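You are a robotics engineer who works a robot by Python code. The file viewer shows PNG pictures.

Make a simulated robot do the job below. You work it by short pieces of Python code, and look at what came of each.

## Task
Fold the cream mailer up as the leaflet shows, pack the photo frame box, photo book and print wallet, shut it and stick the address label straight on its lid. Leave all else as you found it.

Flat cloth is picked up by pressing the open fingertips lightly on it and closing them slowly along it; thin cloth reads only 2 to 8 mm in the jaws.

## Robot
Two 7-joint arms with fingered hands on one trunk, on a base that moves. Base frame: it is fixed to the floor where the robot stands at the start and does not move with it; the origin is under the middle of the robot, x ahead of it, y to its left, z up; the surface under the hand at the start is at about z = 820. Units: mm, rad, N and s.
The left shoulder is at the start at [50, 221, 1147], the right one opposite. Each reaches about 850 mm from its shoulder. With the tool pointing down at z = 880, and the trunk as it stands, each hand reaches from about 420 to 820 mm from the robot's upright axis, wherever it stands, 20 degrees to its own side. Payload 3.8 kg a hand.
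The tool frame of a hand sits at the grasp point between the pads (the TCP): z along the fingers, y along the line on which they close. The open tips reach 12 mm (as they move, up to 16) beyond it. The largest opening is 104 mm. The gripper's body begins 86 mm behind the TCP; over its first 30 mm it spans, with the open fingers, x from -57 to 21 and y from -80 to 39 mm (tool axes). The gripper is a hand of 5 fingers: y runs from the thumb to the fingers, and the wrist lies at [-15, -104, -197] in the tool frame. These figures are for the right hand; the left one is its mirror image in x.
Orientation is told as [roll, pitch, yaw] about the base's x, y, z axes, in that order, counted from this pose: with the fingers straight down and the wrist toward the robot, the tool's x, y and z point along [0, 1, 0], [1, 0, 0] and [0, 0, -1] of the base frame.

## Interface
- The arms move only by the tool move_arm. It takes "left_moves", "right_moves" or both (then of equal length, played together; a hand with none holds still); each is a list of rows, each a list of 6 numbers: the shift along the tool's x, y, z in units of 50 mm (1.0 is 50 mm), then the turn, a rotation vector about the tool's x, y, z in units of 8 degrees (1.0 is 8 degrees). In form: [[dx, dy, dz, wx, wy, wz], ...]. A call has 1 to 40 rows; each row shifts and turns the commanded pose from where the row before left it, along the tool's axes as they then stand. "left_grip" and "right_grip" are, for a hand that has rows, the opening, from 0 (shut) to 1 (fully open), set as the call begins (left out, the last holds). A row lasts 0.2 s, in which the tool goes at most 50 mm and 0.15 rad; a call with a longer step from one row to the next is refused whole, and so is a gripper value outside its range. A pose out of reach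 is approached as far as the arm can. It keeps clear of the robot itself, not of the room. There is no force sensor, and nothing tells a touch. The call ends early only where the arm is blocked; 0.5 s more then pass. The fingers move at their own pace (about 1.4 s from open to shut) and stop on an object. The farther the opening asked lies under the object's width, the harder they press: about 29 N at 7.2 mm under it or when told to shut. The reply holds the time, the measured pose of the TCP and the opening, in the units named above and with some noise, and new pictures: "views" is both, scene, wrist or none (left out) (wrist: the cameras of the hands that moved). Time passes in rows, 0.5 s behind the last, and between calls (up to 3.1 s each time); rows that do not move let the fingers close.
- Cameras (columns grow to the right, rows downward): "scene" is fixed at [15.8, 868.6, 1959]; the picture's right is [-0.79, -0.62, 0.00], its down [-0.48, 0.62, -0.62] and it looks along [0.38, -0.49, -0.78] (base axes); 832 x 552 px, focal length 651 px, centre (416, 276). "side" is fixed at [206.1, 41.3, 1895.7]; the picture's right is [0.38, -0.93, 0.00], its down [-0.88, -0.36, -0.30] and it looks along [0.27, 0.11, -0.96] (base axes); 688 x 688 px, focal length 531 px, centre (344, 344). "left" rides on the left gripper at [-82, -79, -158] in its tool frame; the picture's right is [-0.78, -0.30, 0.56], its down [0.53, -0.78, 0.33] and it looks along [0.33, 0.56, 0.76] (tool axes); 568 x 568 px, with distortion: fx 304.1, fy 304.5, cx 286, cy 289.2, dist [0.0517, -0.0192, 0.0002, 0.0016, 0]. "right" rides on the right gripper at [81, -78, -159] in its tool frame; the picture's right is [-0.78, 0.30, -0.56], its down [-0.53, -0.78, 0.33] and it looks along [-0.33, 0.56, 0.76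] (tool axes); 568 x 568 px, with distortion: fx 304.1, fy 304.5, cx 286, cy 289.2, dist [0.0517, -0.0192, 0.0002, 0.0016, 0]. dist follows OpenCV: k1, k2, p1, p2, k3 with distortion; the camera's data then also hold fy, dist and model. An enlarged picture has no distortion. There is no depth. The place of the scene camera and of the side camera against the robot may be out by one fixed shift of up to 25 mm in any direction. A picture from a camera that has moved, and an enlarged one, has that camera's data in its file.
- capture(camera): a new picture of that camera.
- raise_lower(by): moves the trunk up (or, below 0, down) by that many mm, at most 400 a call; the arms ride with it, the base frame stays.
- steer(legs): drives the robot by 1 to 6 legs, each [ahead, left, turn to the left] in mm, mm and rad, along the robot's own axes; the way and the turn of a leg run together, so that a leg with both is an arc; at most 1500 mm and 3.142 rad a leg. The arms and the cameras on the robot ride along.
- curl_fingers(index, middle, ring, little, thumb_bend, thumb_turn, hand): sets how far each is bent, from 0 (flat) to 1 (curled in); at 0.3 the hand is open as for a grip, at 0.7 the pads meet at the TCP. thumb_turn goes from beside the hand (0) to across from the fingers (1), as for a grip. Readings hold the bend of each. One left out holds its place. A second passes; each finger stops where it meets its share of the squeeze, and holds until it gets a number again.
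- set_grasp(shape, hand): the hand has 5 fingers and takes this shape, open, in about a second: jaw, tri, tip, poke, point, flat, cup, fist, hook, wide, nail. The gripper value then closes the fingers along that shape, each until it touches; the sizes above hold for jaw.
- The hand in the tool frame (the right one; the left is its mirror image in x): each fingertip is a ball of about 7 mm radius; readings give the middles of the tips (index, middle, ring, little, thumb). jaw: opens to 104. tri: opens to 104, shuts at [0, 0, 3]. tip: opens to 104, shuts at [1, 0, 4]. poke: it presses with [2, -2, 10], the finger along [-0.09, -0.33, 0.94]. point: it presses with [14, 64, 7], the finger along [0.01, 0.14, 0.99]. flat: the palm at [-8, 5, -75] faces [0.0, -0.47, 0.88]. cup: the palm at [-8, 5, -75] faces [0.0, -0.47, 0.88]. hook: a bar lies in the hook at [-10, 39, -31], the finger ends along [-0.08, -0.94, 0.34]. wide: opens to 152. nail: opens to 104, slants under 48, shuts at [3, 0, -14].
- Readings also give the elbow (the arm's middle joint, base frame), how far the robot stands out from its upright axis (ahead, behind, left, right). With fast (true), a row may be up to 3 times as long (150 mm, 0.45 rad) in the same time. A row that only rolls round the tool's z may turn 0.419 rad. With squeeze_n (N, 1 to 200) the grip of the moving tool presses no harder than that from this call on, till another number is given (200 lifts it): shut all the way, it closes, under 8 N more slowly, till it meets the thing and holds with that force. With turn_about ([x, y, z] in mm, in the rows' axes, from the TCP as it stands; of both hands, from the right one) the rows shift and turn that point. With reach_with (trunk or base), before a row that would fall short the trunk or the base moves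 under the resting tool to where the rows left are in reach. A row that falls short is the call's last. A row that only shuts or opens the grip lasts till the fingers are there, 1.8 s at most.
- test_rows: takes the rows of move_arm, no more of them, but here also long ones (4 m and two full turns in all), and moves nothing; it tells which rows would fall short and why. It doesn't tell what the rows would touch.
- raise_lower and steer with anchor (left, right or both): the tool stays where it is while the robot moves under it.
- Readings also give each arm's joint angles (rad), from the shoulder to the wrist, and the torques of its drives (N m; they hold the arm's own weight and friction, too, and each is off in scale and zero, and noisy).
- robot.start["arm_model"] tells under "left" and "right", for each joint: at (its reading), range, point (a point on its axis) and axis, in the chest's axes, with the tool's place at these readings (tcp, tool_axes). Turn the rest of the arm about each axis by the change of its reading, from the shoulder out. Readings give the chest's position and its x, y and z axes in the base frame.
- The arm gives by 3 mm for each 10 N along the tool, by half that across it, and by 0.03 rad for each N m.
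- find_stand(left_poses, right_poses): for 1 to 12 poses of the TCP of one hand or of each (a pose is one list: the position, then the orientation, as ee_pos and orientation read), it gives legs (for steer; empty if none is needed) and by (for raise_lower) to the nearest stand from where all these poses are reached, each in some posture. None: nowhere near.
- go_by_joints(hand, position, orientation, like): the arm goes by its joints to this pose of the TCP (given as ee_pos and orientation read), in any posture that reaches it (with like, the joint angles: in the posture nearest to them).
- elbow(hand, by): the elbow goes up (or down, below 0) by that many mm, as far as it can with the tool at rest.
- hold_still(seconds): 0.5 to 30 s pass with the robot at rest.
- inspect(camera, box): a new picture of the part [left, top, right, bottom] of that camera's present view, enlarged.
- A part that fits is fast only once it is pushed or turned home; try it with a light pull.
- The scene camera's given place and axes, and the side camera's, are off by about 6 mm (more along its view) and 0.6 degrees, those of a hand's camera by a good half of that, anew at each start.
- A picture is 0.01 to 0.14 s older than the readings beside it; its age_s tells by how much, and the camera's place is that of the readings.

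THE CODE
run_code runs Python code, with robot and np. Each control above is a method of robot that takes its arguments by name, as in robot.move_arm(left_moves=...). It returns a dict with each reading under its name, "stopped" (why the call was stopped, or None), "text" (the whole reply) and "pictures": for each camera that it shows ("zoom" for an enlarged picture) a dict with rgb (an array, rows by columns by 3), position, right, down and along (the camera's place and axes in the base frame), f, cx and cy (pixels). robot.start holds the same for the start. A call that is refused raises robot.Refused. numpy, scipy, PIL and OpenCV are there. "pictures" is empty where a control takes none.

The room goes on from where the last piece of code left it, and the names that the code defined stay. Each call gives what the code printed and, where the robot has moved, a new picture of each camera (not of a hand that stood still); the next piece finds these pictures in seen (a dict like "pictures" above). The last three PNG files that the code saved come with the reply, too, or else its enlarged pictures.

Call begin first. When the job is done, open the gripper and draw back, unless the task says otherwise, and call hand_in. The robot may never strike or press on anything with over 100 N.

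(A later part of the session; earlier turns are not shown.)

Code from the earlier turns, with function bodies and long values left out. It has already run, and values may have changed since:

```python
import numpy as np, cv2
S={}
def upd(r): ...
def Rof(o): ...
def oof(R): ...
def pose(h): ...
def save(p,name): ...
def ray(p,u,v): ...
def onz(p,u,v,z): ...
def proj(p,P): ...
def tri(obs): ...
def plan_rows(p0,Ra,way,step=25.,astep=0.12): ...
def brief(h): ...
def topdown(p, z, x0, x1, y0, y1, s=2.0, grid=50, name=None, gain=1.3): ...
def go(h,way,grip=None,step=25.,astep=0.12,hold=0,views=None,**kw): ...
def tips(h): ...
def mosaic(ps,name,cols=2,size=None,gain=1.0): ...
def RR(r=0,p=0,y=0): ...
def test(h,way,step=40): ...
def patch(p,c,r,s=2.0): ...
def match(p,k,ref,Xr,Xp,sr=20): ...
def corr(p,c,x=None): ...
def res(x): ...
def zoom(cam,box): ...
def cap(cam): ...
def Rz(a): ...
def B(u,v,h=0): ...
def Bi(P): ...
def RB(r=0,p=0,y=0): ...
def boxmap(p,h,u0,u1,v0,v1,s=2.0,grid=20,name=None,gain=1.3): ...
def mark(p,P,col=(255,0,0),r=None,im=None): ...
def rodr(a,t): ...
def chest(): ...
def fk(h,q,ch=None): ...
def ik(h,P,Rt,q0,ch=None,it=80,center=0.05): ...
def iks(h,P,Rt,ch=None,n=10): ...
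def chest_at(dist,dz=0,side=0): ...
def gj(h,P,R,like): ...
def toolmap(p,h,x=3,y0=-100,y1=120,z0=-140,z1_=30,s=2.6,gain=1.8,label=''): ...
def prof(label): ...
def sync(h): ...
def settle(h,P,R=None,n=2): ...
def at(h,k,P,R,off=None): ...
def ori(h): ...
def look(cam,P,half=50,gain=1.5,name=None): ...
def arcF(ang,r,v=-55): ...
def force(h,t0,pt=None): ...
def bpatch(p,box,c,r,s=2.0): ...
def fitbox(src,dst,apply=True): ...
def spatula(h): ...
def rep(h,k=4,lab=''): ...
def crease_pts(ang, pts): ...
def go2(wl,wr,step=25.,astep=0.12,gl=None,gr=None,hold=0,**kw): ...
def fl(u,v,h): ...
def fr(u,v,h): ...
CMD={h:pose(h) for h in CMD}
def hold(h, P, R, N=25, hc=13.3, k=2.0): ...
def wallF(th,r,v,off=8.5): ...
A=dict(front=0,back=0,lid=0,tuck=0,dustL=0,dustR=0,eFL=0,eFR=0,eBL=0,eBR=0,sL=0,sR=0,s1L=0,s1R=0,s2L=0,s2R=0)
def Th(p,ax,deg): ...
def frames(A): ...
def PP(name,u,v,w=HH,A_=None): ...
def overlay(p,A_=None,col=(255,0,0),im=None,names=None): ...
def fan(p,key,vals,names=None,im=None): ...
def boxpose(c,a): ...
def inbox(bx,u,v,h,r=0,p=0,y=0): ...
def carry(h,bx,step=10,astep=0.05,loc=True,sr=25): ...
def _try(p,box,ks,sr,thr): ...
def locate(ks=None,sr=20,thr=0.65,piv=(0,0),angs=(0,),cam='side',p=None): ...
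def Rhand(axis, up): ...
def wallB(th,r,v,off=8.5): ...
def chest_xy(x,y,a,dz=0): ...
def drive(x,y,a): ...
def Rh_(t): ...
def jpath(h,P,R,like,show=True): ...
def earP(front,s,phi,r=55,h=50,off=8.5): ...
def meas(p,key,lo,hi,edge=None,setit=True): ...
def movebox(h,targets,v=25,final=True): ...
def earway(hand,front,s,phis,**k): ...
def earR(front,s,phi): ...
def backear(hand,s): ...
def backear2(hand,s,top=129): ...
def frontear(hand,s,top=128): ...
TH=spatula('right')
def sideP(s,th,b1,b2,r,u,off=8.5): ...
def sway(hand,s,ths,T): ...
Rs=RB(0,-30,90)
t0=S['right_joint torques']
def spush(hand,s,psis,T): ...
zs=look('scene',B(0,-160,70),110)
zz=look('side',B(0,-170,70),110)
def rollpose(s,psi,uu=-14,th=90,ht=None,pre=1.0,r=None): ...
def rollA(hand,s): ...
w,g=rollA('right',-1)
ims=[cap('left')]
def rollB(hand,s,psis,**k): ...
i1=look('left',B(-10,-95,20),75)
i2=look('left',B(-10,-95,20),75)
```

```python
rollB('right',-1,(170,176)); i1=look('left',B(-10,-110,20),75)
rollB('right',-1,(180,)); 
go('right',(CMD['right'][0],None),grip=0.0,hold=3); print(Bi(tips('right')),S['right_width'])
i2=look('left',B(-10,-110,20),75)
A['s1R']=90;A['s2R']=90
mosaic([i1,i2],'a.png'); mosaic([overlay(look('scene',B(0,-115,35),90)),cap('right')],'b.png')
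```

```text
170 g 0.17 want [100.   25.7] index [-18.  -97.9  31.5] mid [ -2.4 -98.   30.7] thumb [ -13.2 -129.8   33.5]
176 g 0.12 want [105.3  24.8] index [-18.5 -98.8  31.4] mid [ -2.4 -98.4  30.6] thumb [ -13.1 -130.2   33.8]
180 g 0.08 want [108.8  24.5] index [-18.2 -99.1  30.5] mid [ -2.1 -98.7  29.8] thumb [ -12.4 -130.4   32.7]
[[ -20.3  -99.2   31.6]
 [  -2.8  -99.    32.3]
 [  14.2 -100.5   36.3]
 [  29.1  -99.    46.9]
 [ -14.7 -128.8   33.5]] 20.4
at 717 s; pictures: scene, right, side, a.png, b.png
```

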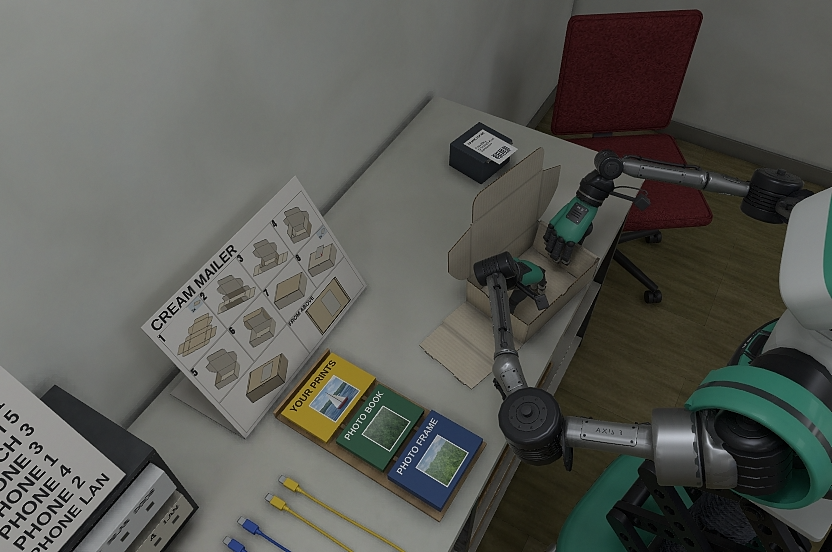

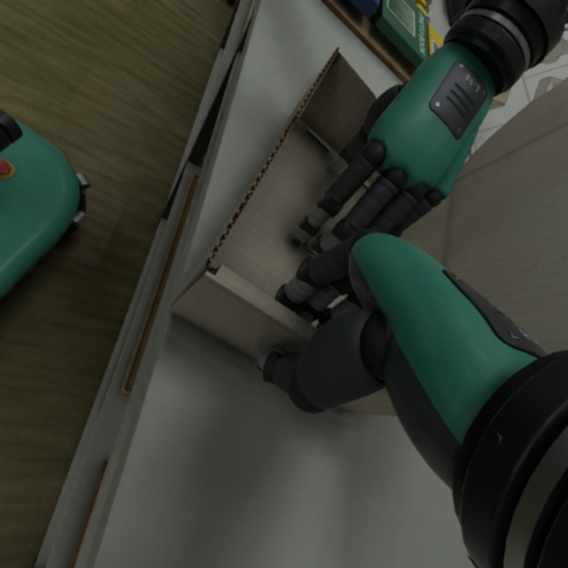

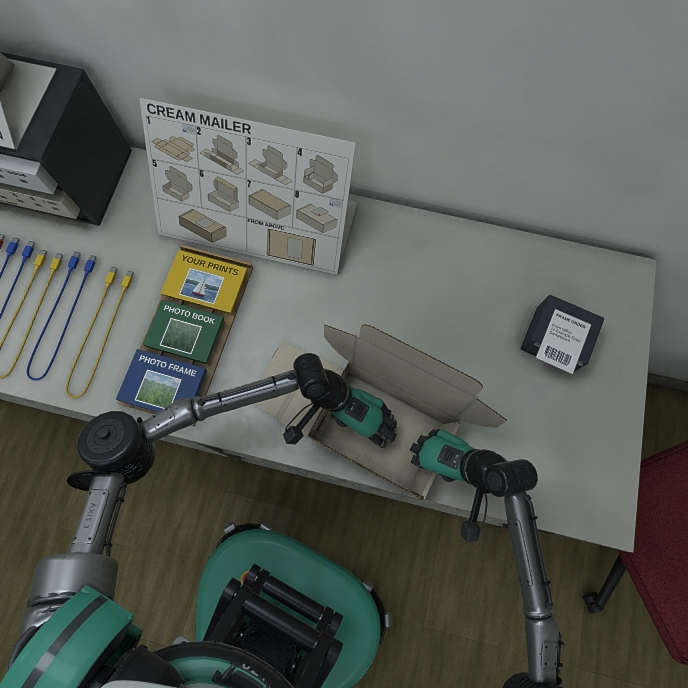

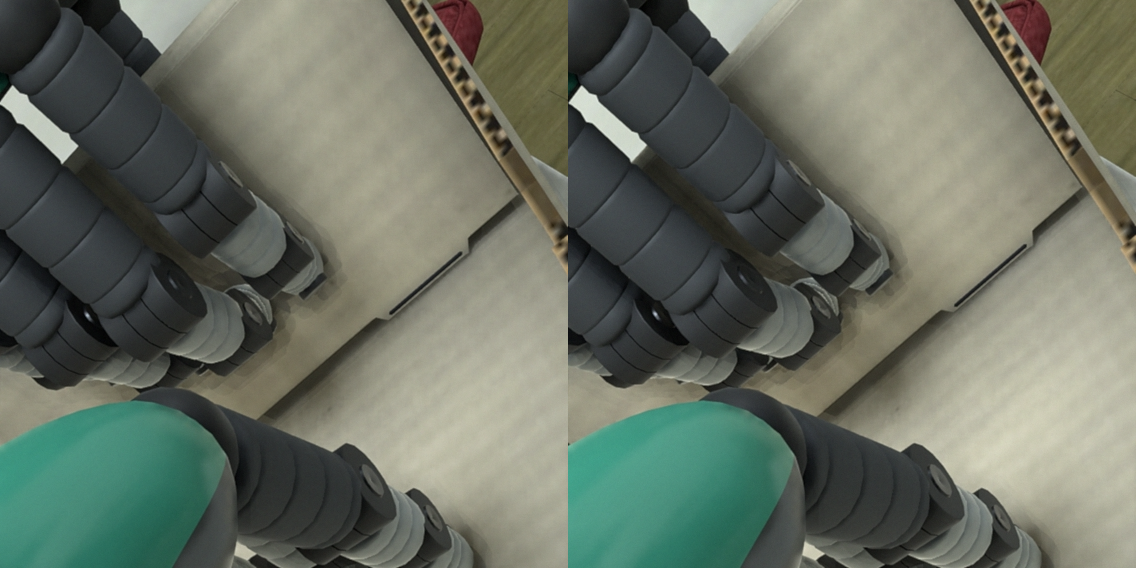

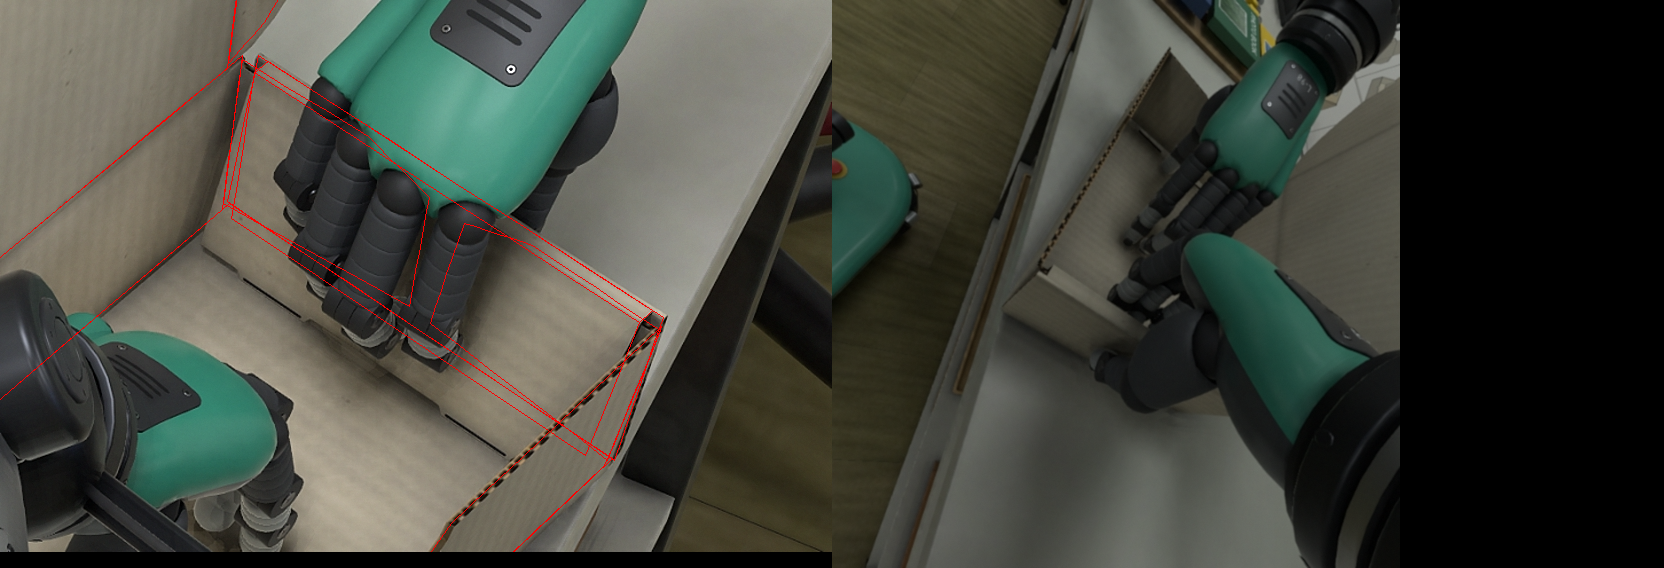

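```python
def pinchpose(s,Fw,T,uu=-14):
    Fw=np.array(Fw,float); T=np.array(T,float); d=Fw-T; L=np.linalg.norm(d); el=np.degrees(np.arctan2(d[1],-d[0])); R=RB(0,-el,-s*90); M=(Fw+T)/2
    return B(uu,s*M[0],M[1])-R@[0,0,3.3],R,float(np.clip((L/2-7)/52,0,1))
def pinch(hand,s,Fw,T,g=None,uu=-14,**k):
    P,R,g0=pinchpose(s,Fw,T,uu); go(hand,(P,R),grip=g0 if g is None else g,step=k.pop('step',3),astep=0.05,**k)
    tp=Bi(tips(hand)); print('g %.2f'%(g0 if g is None else g),'index',tp[0],'mid',tp[1],'ring',tp[2],'thumb',tp[4],'w',S[hand+'_width'],'F',force(hand,t0))
pinch('right',-1,(86,30),(132.5,32)); t0=S['right_joint torques']
pinch('right',-1,(83,17),(132.5,25)); i1=look('left',B(-10,-100,20),75)
pinch('right',-1,(92,16),(131.5,23))
pinch('right',-1,(104,18),(131.5,22),g=0.0,hold=3)
i2=look('left',B(-10,-100,20),75)
mosaic([i1,i2],'a.png'); save(overlay(look('scene',B(0,-115,35),90)),'b.png')
```

```text
g 0.31 index [-19.9 -86.1  29.1] mid [ -2.5 -86.1  28.7] ring [ 13.5 -85.4  33.3] thumb [ -13.2 -135.2   32.4] w 32.1 F [4.2 3.  1.1]
g 0.35 index [-19.7 -84.8  18. ] mid [ -4.3 -83.6  18.9] ring [ 13.1 -82.4  22.2] thumb [ -13.7 -134.7   27. ] w 36.1 F [ 0.1 -0.4  0.6]
g 0.25 index [ -19.4 -101.6   17.9] mid [ -2.8 -99.   18. ] ring [ 13.2 -96.7  20.1] thumb [ -13.7 -131.    23.8] w 26.0 F [-0.6  5.4 -0.1]
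g 0.00 index [ -18.  -111.7   21.2] mid [  -0.8 -110.7   18.9] ring [  14.4 -109.4   23.2] thumb [ -12.2 -129.7   25.1] w 11.2 F [ 0.   3.6 -0.3]
at 724 s; pictures: scene, right, side, a.png, b.png
```

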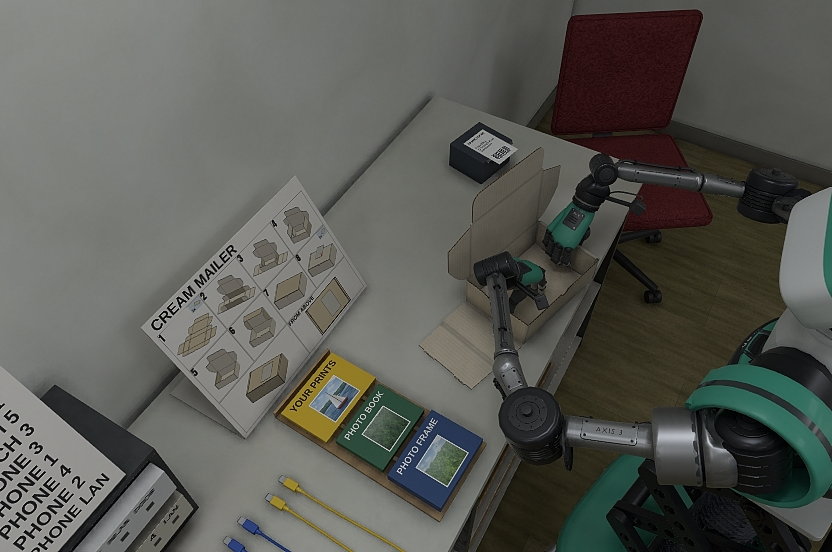

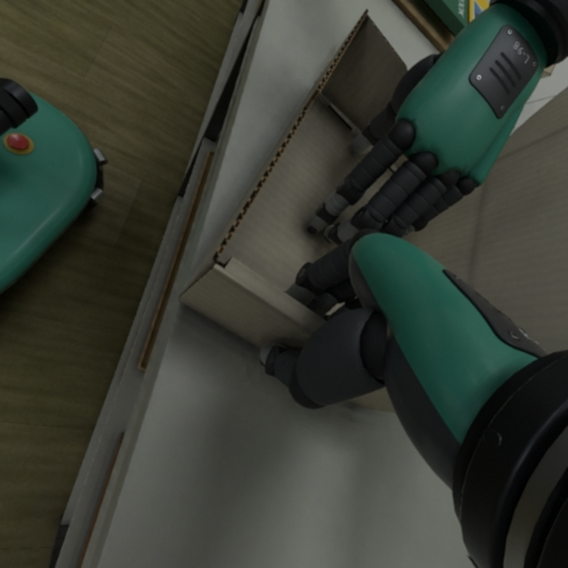

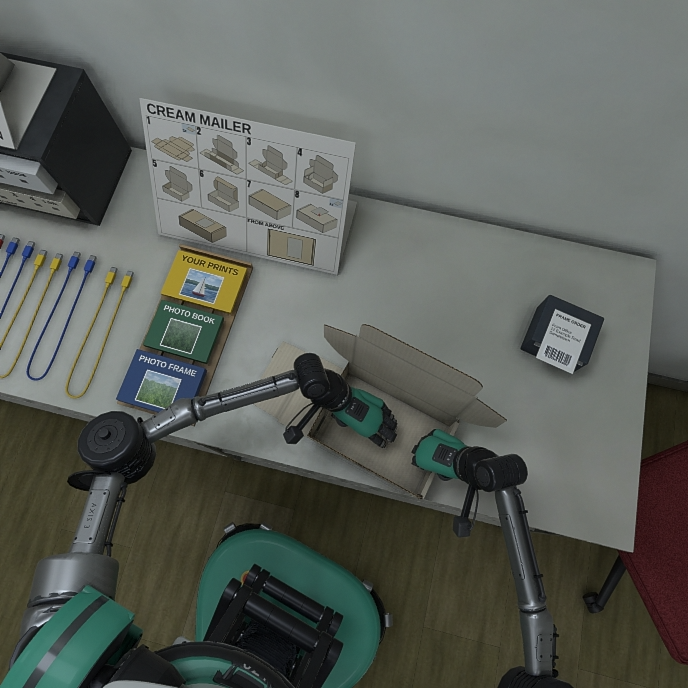

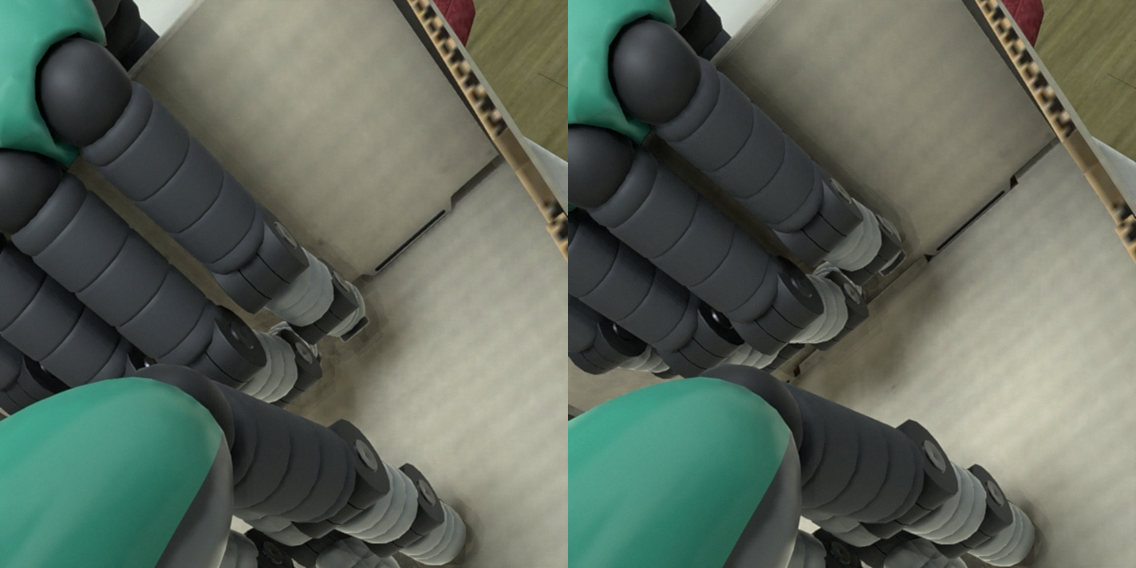

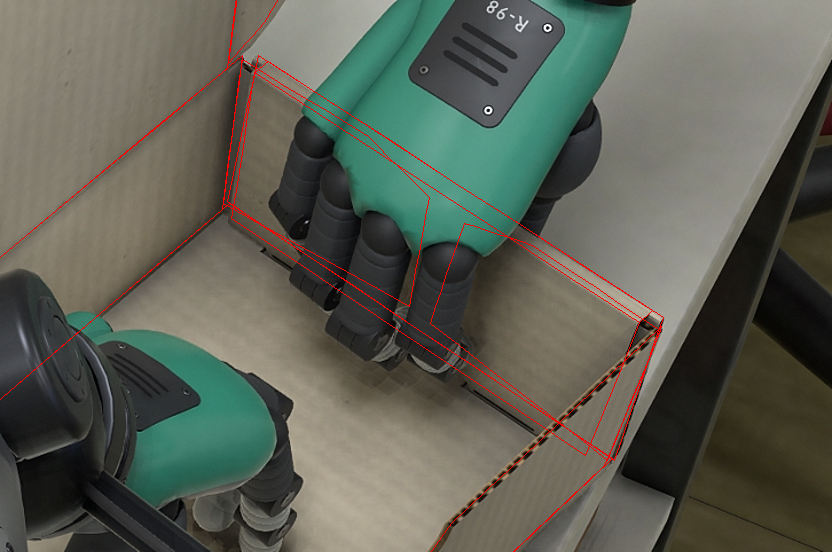

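```python
import inspect as _I
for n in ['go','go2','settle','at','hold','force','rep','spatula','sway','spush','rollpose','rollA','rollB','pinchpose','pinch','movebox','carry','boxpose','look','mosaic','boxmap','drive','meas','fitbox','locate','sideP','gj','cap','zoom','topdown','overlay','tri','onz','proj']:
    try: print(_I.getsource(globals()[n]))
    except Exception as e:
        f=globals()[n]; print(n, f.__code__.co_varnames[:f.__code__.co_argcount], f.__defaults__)
print(pose('right')); print(Bi(pose('right')[0]))
```

```text
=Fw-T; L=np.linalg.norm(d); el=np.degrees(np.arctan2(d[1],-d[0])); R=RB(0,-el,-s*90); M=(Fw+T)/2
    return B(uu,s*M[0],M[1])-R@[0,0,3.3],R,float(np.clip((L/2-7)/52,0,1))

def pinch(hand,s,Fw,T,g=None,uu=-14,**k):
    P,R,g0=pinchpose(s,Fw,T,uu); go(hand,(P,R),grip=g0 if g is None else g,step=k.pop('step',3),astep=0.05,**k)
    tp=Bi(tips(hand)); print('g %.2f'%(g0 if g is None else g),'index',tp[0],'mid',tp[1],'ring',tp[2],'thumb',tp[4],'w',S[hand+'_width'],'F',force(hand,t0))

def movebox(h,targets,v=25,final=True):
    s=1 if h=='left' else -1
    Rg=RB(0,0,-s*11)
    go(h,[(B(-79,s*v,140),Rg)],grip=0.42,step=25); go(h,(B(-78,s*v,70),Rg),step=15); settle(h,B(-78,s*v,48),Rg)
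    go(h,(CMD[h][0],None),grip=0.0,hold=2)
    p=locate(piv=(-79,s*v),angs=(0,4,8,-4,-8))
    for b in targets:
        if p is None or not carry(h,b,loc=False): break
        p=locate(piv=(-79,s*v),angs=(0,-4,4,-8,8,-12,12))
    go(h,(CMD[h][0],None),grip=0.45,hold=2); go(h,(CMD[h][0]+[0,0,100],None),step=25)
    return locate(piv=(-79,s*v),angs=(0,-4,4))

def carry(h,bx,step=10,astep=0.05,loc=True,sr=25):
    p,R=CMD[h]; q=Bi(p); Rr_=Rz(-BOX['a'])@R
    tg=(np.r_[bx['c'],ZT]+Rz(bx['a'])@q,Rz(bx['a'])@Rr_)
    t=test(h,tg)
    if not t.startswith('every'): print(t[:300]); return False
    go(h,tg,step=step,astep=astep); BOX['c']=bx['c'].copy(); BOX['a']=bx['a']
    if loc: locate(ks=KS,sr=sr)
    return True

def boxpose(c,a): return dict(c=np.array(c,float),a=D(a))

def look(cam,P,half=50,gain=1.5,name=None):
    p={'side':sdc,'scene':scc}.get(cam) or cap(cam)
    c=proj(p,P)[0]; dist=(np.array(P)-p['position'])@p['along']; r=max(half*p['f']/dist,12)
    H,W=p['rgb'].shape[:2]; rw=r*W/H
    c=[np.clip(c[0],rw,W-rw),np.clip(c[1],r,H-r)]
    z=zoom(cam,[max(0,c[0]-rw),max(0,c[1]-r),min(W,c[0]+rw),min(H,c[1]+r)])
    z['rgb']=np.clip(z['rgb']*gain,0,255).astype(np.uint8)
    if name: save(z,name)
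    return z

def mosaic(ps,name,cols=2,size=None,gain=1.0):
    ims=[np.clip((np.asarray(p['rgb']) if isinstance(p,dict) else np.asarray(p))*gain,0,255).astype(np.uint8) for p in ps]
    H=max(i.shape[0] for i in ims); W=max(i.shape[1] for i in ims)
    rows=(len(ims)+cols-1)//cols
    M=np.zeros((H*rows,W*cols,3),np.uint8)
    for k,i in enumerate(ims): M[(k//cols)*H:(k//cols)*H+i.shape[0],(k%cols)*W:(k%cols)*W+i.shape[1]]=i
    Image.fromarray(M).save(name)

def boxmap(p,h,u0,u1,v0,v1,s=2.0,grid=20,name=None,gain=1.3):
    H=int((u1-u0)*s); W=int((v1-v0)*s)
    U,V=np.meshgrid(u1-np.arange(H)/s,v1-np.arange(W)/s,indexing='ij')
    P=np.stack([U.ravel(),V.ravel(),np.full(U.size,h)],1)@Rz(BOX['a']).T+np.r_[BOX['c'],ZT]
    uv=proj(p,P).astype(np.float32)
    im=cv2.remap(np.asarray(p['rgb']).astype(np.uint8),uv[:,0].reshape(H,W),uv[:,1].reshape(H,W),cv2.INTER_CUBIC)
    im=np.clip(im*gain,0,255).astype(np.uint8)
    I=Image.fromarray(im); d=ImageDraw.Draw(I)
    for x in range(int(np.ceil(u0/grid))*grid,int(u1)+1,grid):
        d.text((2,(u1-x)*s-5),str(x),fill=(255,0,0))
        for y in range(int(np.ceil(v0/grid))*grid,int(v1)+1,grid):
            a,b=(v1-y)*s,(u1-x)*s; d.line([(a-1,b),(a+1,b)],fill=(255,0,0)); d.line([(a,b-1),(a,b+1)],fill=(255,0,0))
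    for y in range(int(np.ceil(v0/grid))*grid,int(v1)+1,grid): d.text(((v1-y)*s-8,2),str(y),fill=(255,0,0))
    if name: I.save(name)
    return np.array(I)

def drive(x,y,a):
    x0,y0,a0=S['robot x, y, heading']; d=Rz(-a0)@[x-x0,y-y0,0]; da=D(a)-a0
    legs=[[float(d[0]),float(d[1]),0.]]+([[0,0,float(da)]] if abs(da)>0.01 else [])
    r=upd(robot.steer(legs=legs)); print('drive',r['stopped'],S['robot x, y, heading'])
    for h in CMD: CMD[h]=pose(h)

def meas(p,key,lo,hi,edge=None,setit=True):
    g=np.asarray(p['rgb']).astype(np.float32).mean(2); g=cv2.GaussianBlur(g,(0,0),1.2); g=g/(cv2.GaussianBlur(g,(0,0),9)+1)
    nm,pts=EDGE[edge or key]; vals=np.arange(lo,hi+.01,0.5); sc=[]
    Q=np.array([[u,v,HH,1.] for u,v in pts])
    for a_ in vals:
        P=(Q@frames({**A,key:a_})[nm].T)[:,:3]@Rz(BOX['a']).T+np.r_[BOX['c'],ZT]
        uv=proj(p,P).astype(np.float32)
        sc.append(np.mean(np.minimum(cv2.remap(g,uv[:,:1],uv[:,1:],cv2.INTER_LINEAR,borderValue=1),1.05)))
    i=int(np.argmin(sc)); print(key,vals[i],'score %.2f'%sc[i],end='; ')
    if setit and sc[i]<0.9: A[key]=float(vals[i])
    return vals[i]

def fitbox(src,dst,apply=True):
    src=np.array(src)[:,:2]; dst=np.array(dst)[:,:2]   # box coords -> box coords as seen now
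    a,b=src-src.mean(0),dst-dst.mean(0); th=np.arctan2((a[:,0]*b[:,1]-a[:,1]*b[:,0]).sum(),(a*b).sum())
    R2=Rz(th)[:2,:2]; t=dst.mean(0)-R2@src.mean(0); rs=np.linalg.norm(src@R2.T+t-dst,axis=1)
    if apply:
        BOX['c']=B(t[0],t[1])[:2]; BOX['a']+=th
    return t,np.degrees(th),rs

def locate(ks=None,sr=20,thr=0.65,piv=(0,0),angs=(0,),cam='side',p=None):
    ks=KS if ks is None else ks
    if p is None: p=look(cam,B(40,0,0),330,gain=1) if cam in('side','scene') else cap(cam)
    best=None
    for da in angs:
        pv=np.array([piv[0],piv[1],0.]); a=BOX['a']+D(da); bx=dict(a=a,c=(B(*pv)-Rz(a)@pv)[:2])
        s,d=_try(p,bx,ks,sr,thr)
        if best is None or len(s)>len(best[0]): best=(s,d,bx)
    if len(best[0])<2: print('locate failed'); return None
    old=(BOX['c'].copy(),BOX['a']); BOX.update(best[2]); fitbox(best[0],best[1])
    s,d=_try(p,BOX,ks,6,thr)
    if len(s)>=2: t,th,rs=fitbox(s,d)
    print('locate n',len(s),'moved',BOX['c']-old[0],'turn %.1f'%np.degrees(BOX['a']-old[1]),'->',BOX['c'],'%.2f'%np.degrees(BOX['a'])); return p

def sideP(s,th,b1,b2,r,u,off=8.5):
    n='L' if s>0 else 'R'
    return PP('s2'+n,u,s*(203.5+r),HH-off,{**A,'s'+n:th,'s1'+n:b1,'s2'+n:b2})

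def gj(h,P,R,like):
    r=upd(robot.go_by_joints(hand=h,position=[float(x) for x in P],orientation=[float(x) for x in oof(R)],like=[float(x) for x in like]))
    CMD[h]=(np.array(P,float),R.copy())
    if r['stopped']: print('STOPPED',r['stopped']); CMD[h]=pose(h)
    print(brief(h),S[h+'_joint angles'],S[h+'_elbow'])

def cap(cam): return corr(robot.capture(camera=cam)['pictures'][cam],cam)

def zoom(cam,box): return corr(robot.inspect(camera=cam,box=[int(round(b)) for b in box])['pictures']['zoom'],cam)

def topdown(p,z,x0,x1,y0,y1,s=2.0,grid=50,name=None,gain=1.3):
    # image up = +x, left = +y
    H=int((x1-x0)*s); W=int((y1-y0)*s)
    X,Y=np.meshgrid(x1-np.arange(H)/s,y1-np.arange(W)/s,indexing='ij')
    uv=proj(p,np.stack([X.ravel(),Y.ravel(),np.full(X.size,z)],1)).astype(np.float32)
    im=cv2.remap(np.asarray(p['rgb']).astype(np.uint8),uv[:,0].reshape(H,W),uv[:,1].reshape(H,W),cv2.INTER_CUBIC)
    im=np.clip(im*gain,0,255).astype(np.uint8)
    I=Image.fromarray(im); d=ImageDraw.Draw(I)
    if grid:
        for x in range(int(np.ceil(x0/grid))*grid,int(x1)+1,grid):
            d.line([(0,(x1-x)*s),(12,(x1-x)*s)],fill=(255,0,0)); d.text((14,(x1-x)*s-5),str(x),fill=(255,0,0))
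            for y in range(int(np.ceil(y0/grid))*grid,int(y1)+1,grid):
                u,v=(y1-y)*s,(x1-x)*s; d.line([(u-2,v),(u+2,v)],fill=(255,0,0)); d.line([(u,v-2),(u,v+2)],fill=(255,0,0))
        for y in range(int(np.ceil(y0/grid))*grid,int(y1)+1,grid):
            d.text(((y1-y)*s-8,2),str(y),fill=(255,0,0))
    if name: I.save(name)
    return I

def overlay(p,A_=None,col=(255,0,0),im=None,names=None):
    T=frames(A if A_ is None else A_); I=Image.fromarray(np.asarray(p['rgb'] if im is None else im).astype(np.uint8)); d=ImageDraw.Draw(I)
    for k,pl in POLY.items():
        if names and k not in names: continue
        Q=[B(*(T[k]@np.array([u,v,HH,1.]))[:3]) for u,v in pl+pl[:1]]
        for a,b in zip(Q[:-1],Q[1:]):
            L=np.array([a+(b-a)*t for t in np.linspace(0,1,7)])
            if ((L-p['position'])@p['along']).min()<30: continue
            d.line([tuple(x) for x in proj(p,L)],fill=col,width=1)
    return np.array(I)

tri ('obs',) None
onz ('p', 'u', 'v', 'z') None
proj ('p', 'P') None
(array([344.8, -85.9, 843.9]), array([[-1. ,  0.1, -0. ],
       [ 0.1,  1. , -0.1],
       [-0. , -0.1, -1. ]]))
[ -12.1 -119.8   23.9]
at 724 s; pictures: none, as the robot has not moved
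```

```python
print(A); print(list(S.keys()))
z1=look('side',B(0,-110,30),110); z2=look('scene',B(0,-110,30),90); z3=look('left',B(0,-117,10),90,gain=1.2)
mosaic([z1,z2,z3],'m.png',cols=2)
```

```text
{'front': 87.5, 'back': 86.5, 'lid': 0, 'tuck': 0, 'dustL': 0, 'dustR': 0, 'eFL': 89.5, 'eFR': 87.0, 'eBL': 90.0, 'eBR': 87.0, 'sL': 0, 'sR': 90, 's1L': 0, 's1R': 90, 's2L': 0, 's2R': 90}
['stopped', 'clock', 'left_ee_pos', 'left_orientation', 'left_width', 'left_shape', 'left_bend', 'left_fingertips', 'left_joint angles', 'left_joint torques', 'left_elbow', 'right_ee_pos', 'right_orientation', 'right_width', 'right_shape', 'right_bend', 'right_fingertips', 'right_joint angles', 'right_joint torques', 'right_elbow', 'trunk travel left (down, up)', 'robot x, y, heading', 'stands out', 'chest position', 'chest axes', 'arm_model', "right joints allow a turn about the tool's z of", "left joints allow a turn about the tool's z of", 'right hand out of reach, approached as far as the arm can']
at 724 s; pictures: m.png
```

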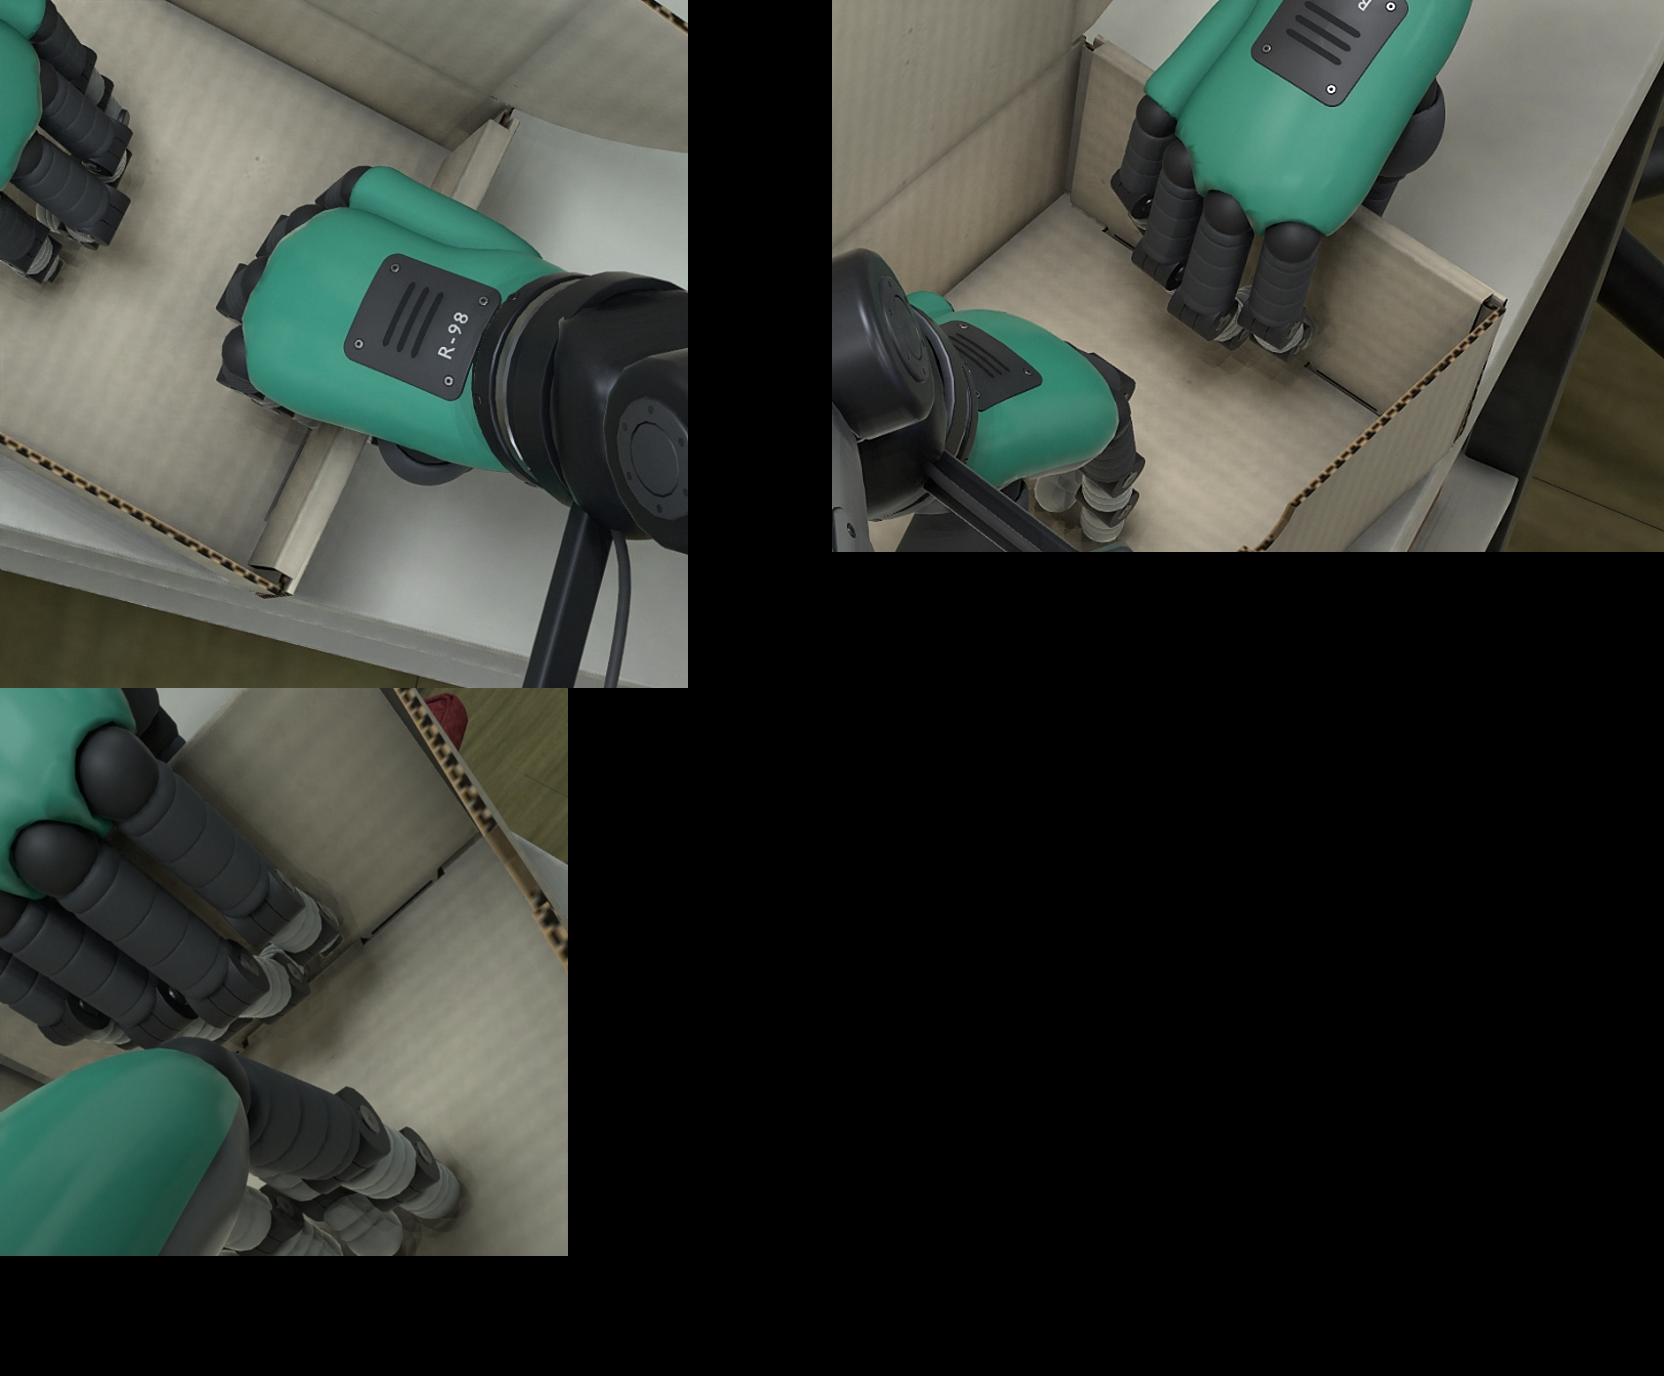

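```python
go('right',(CMD['right'][0],None),grip=0.3,hold=4)
print(Bi(tips('right')))
z2=look('scene',B(0,-110,30),90); z3=look('left',B(0,-117,10),90,gain=1.2)
mosaic([z2,z3],'m.png',cols=2)
```

```text
[[ -18.7  -95.3   16.3]
 [  -1.9  -94.2   15.5]
 [  13.5  -94.5   19.6]
 [  29.1  -90.3   31.5]
 [ -13.  -142.1   24. ]]
at 726 s; pictures: scene, right, side, m.png
```

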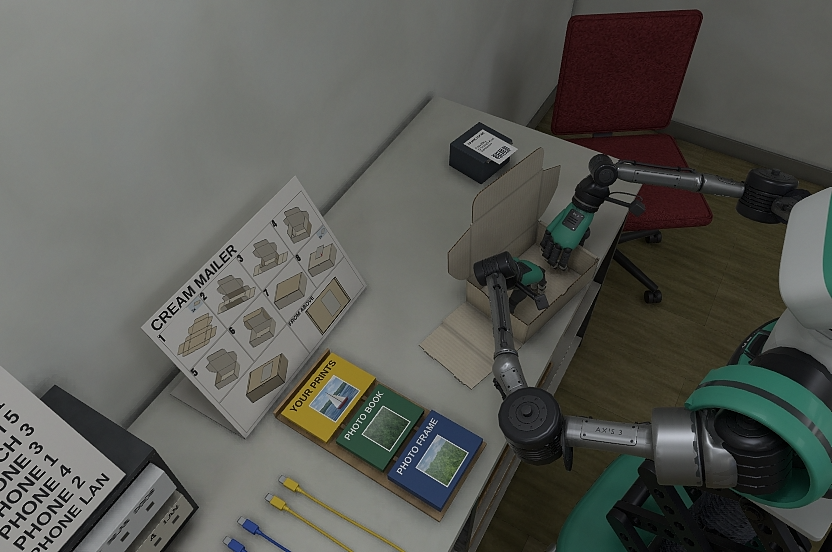

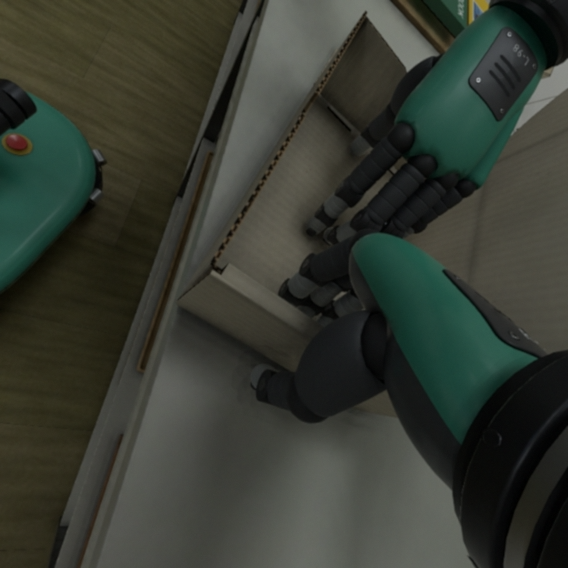

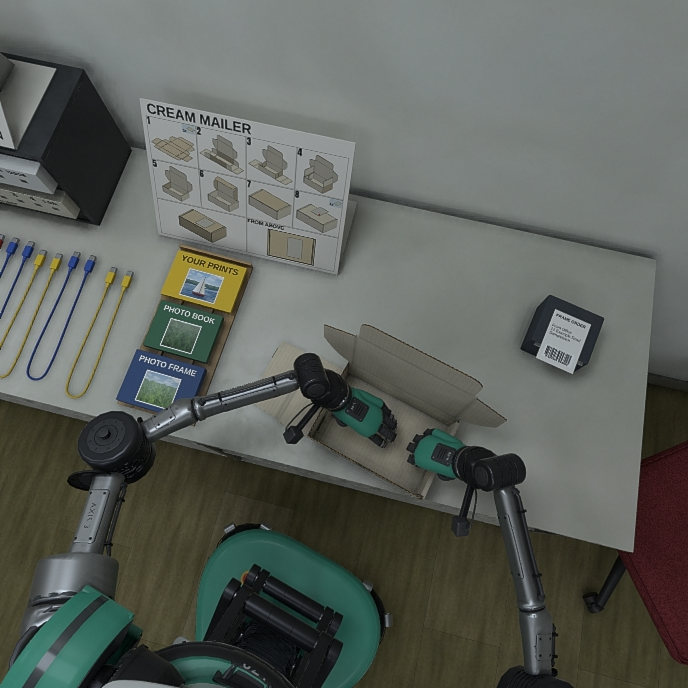

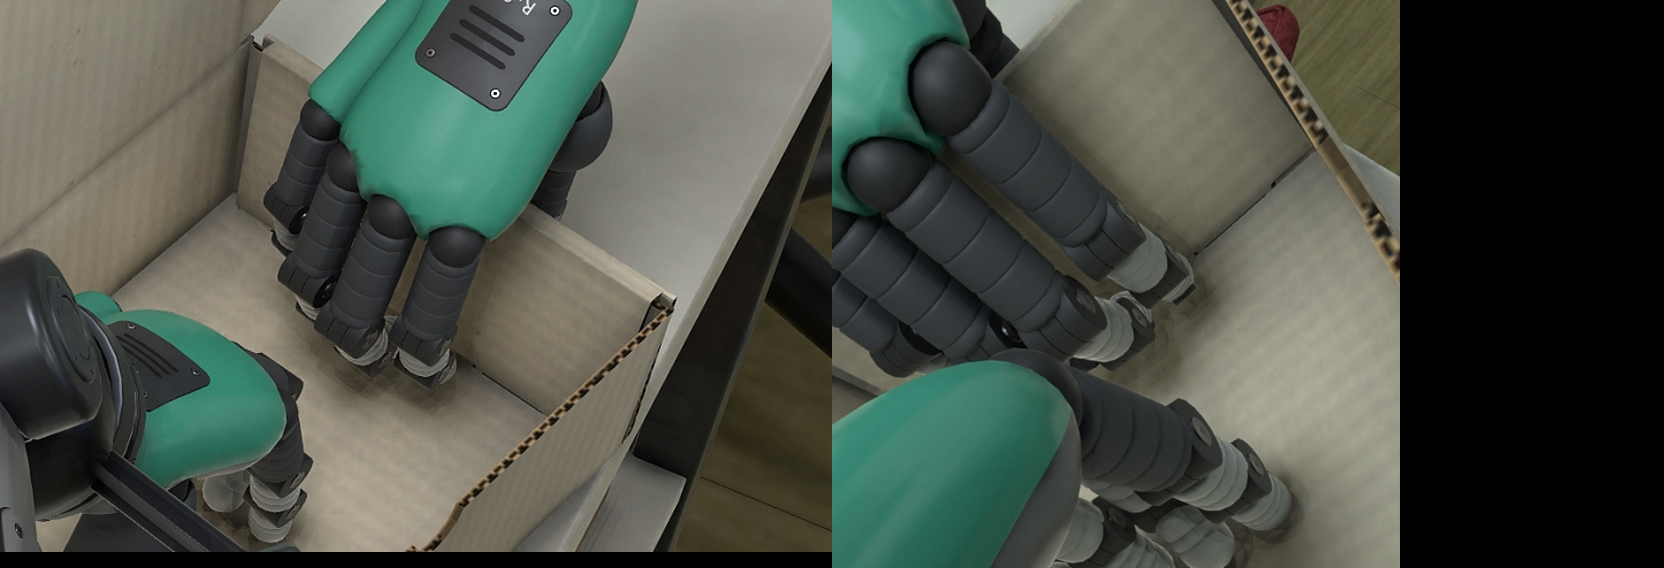

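```python
go('right',(CMD['right'][0]+[0,0,120],None),grip=0.4,step=20)
go('left',(CMD['left'][0]+[0,0,30],None),step=10)
go2((B(-50,200,190),None),(B(-60,-230,190),RB(0,0,90)))
p=look('side',B(20,0,30),240); z2=look('scene',B(0,-110,30),90)
locate()
mosaic([p,z2],'m.png',cols=2)
```

```text
locate failed
at 732 s; pictures: scene, right, left, side, m.png
```

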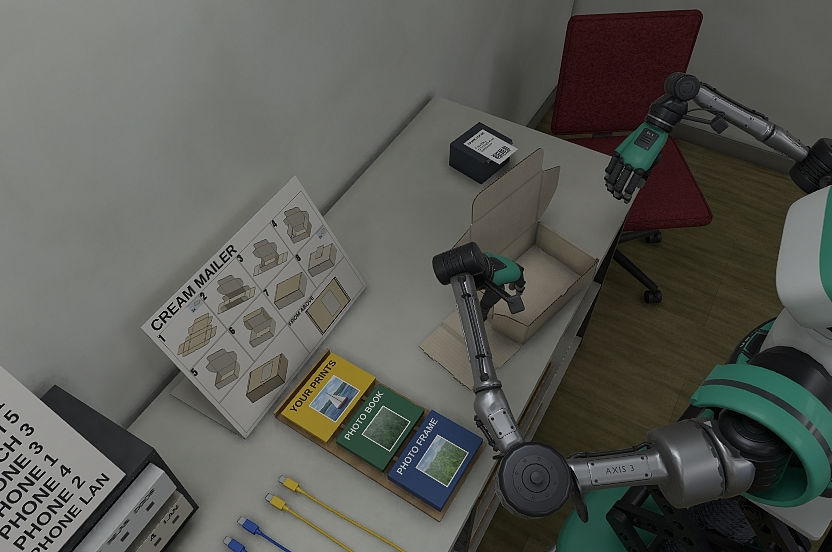

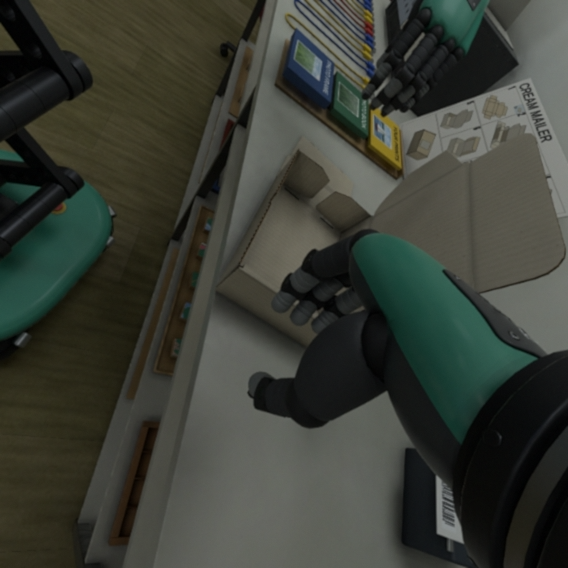

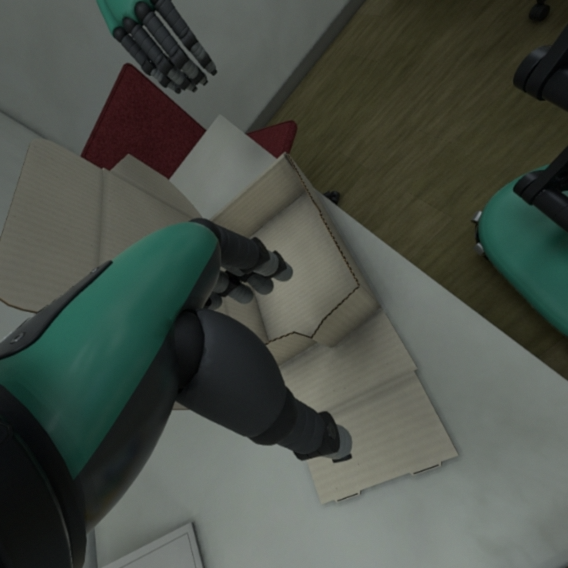

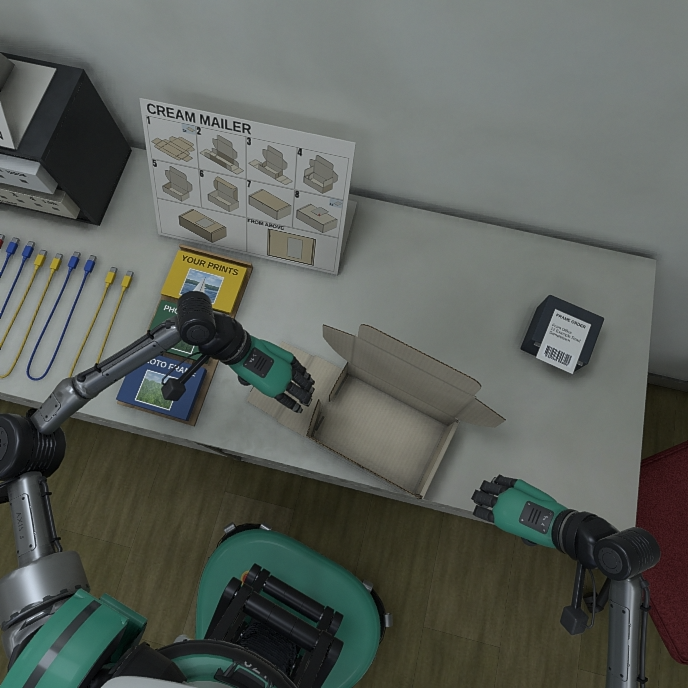

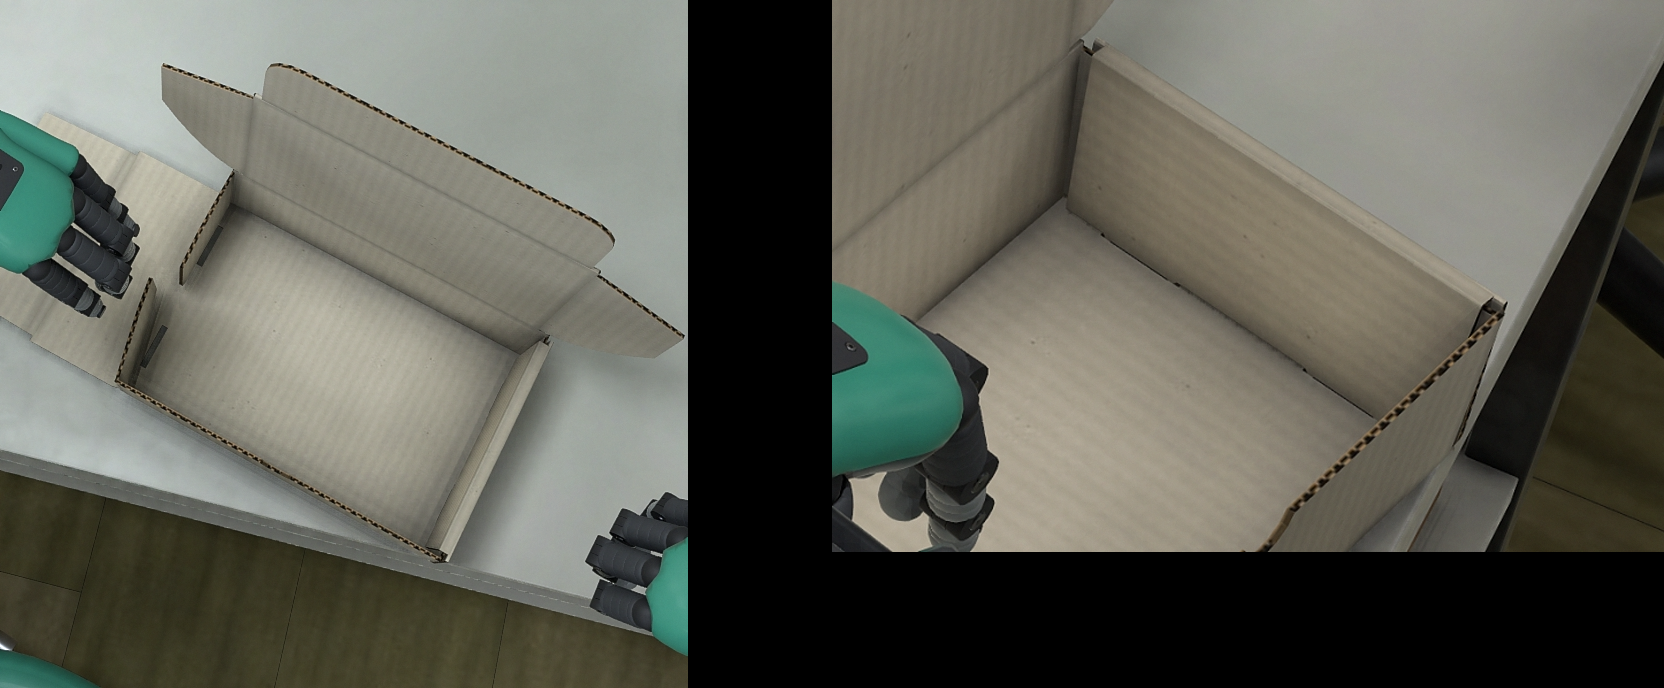

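```python
wl=(B(-170,260,230),RB(0,0,-60)); wr=(B(-170,-260,230),RB(0,0,60))
print(test('left',wl)[:100]); print(test('right',wr)[:100])
go2(wl,wr)
print(S['stands out'],S['left_joint angles'],S['right_joint angles'])
p=look('side',B(0,30,30),280)
boxmap(p,73,-140,140,-180,300,s=3,name='m.png',gain=1.0)
locate()
```

```text
every row is in reach
left fingertips at the last pose, as now bent (base frame): [[248.0, 258.0, 10
every row is in reach
right fingertips at the last pose, as now bent (base frame): [[184.0, -181.0, 
[447.0, 365.0, 581.0, 582.0] [1.461, 1.627, -0.995, 2.218, 2.056, -1.234, -0.452] [1.155, 1.681, -0.7, 2.215, 2.1, -1.211, -0.482]
locate failed
at 734 s; pictures: scene, right, left, side, m.png
```

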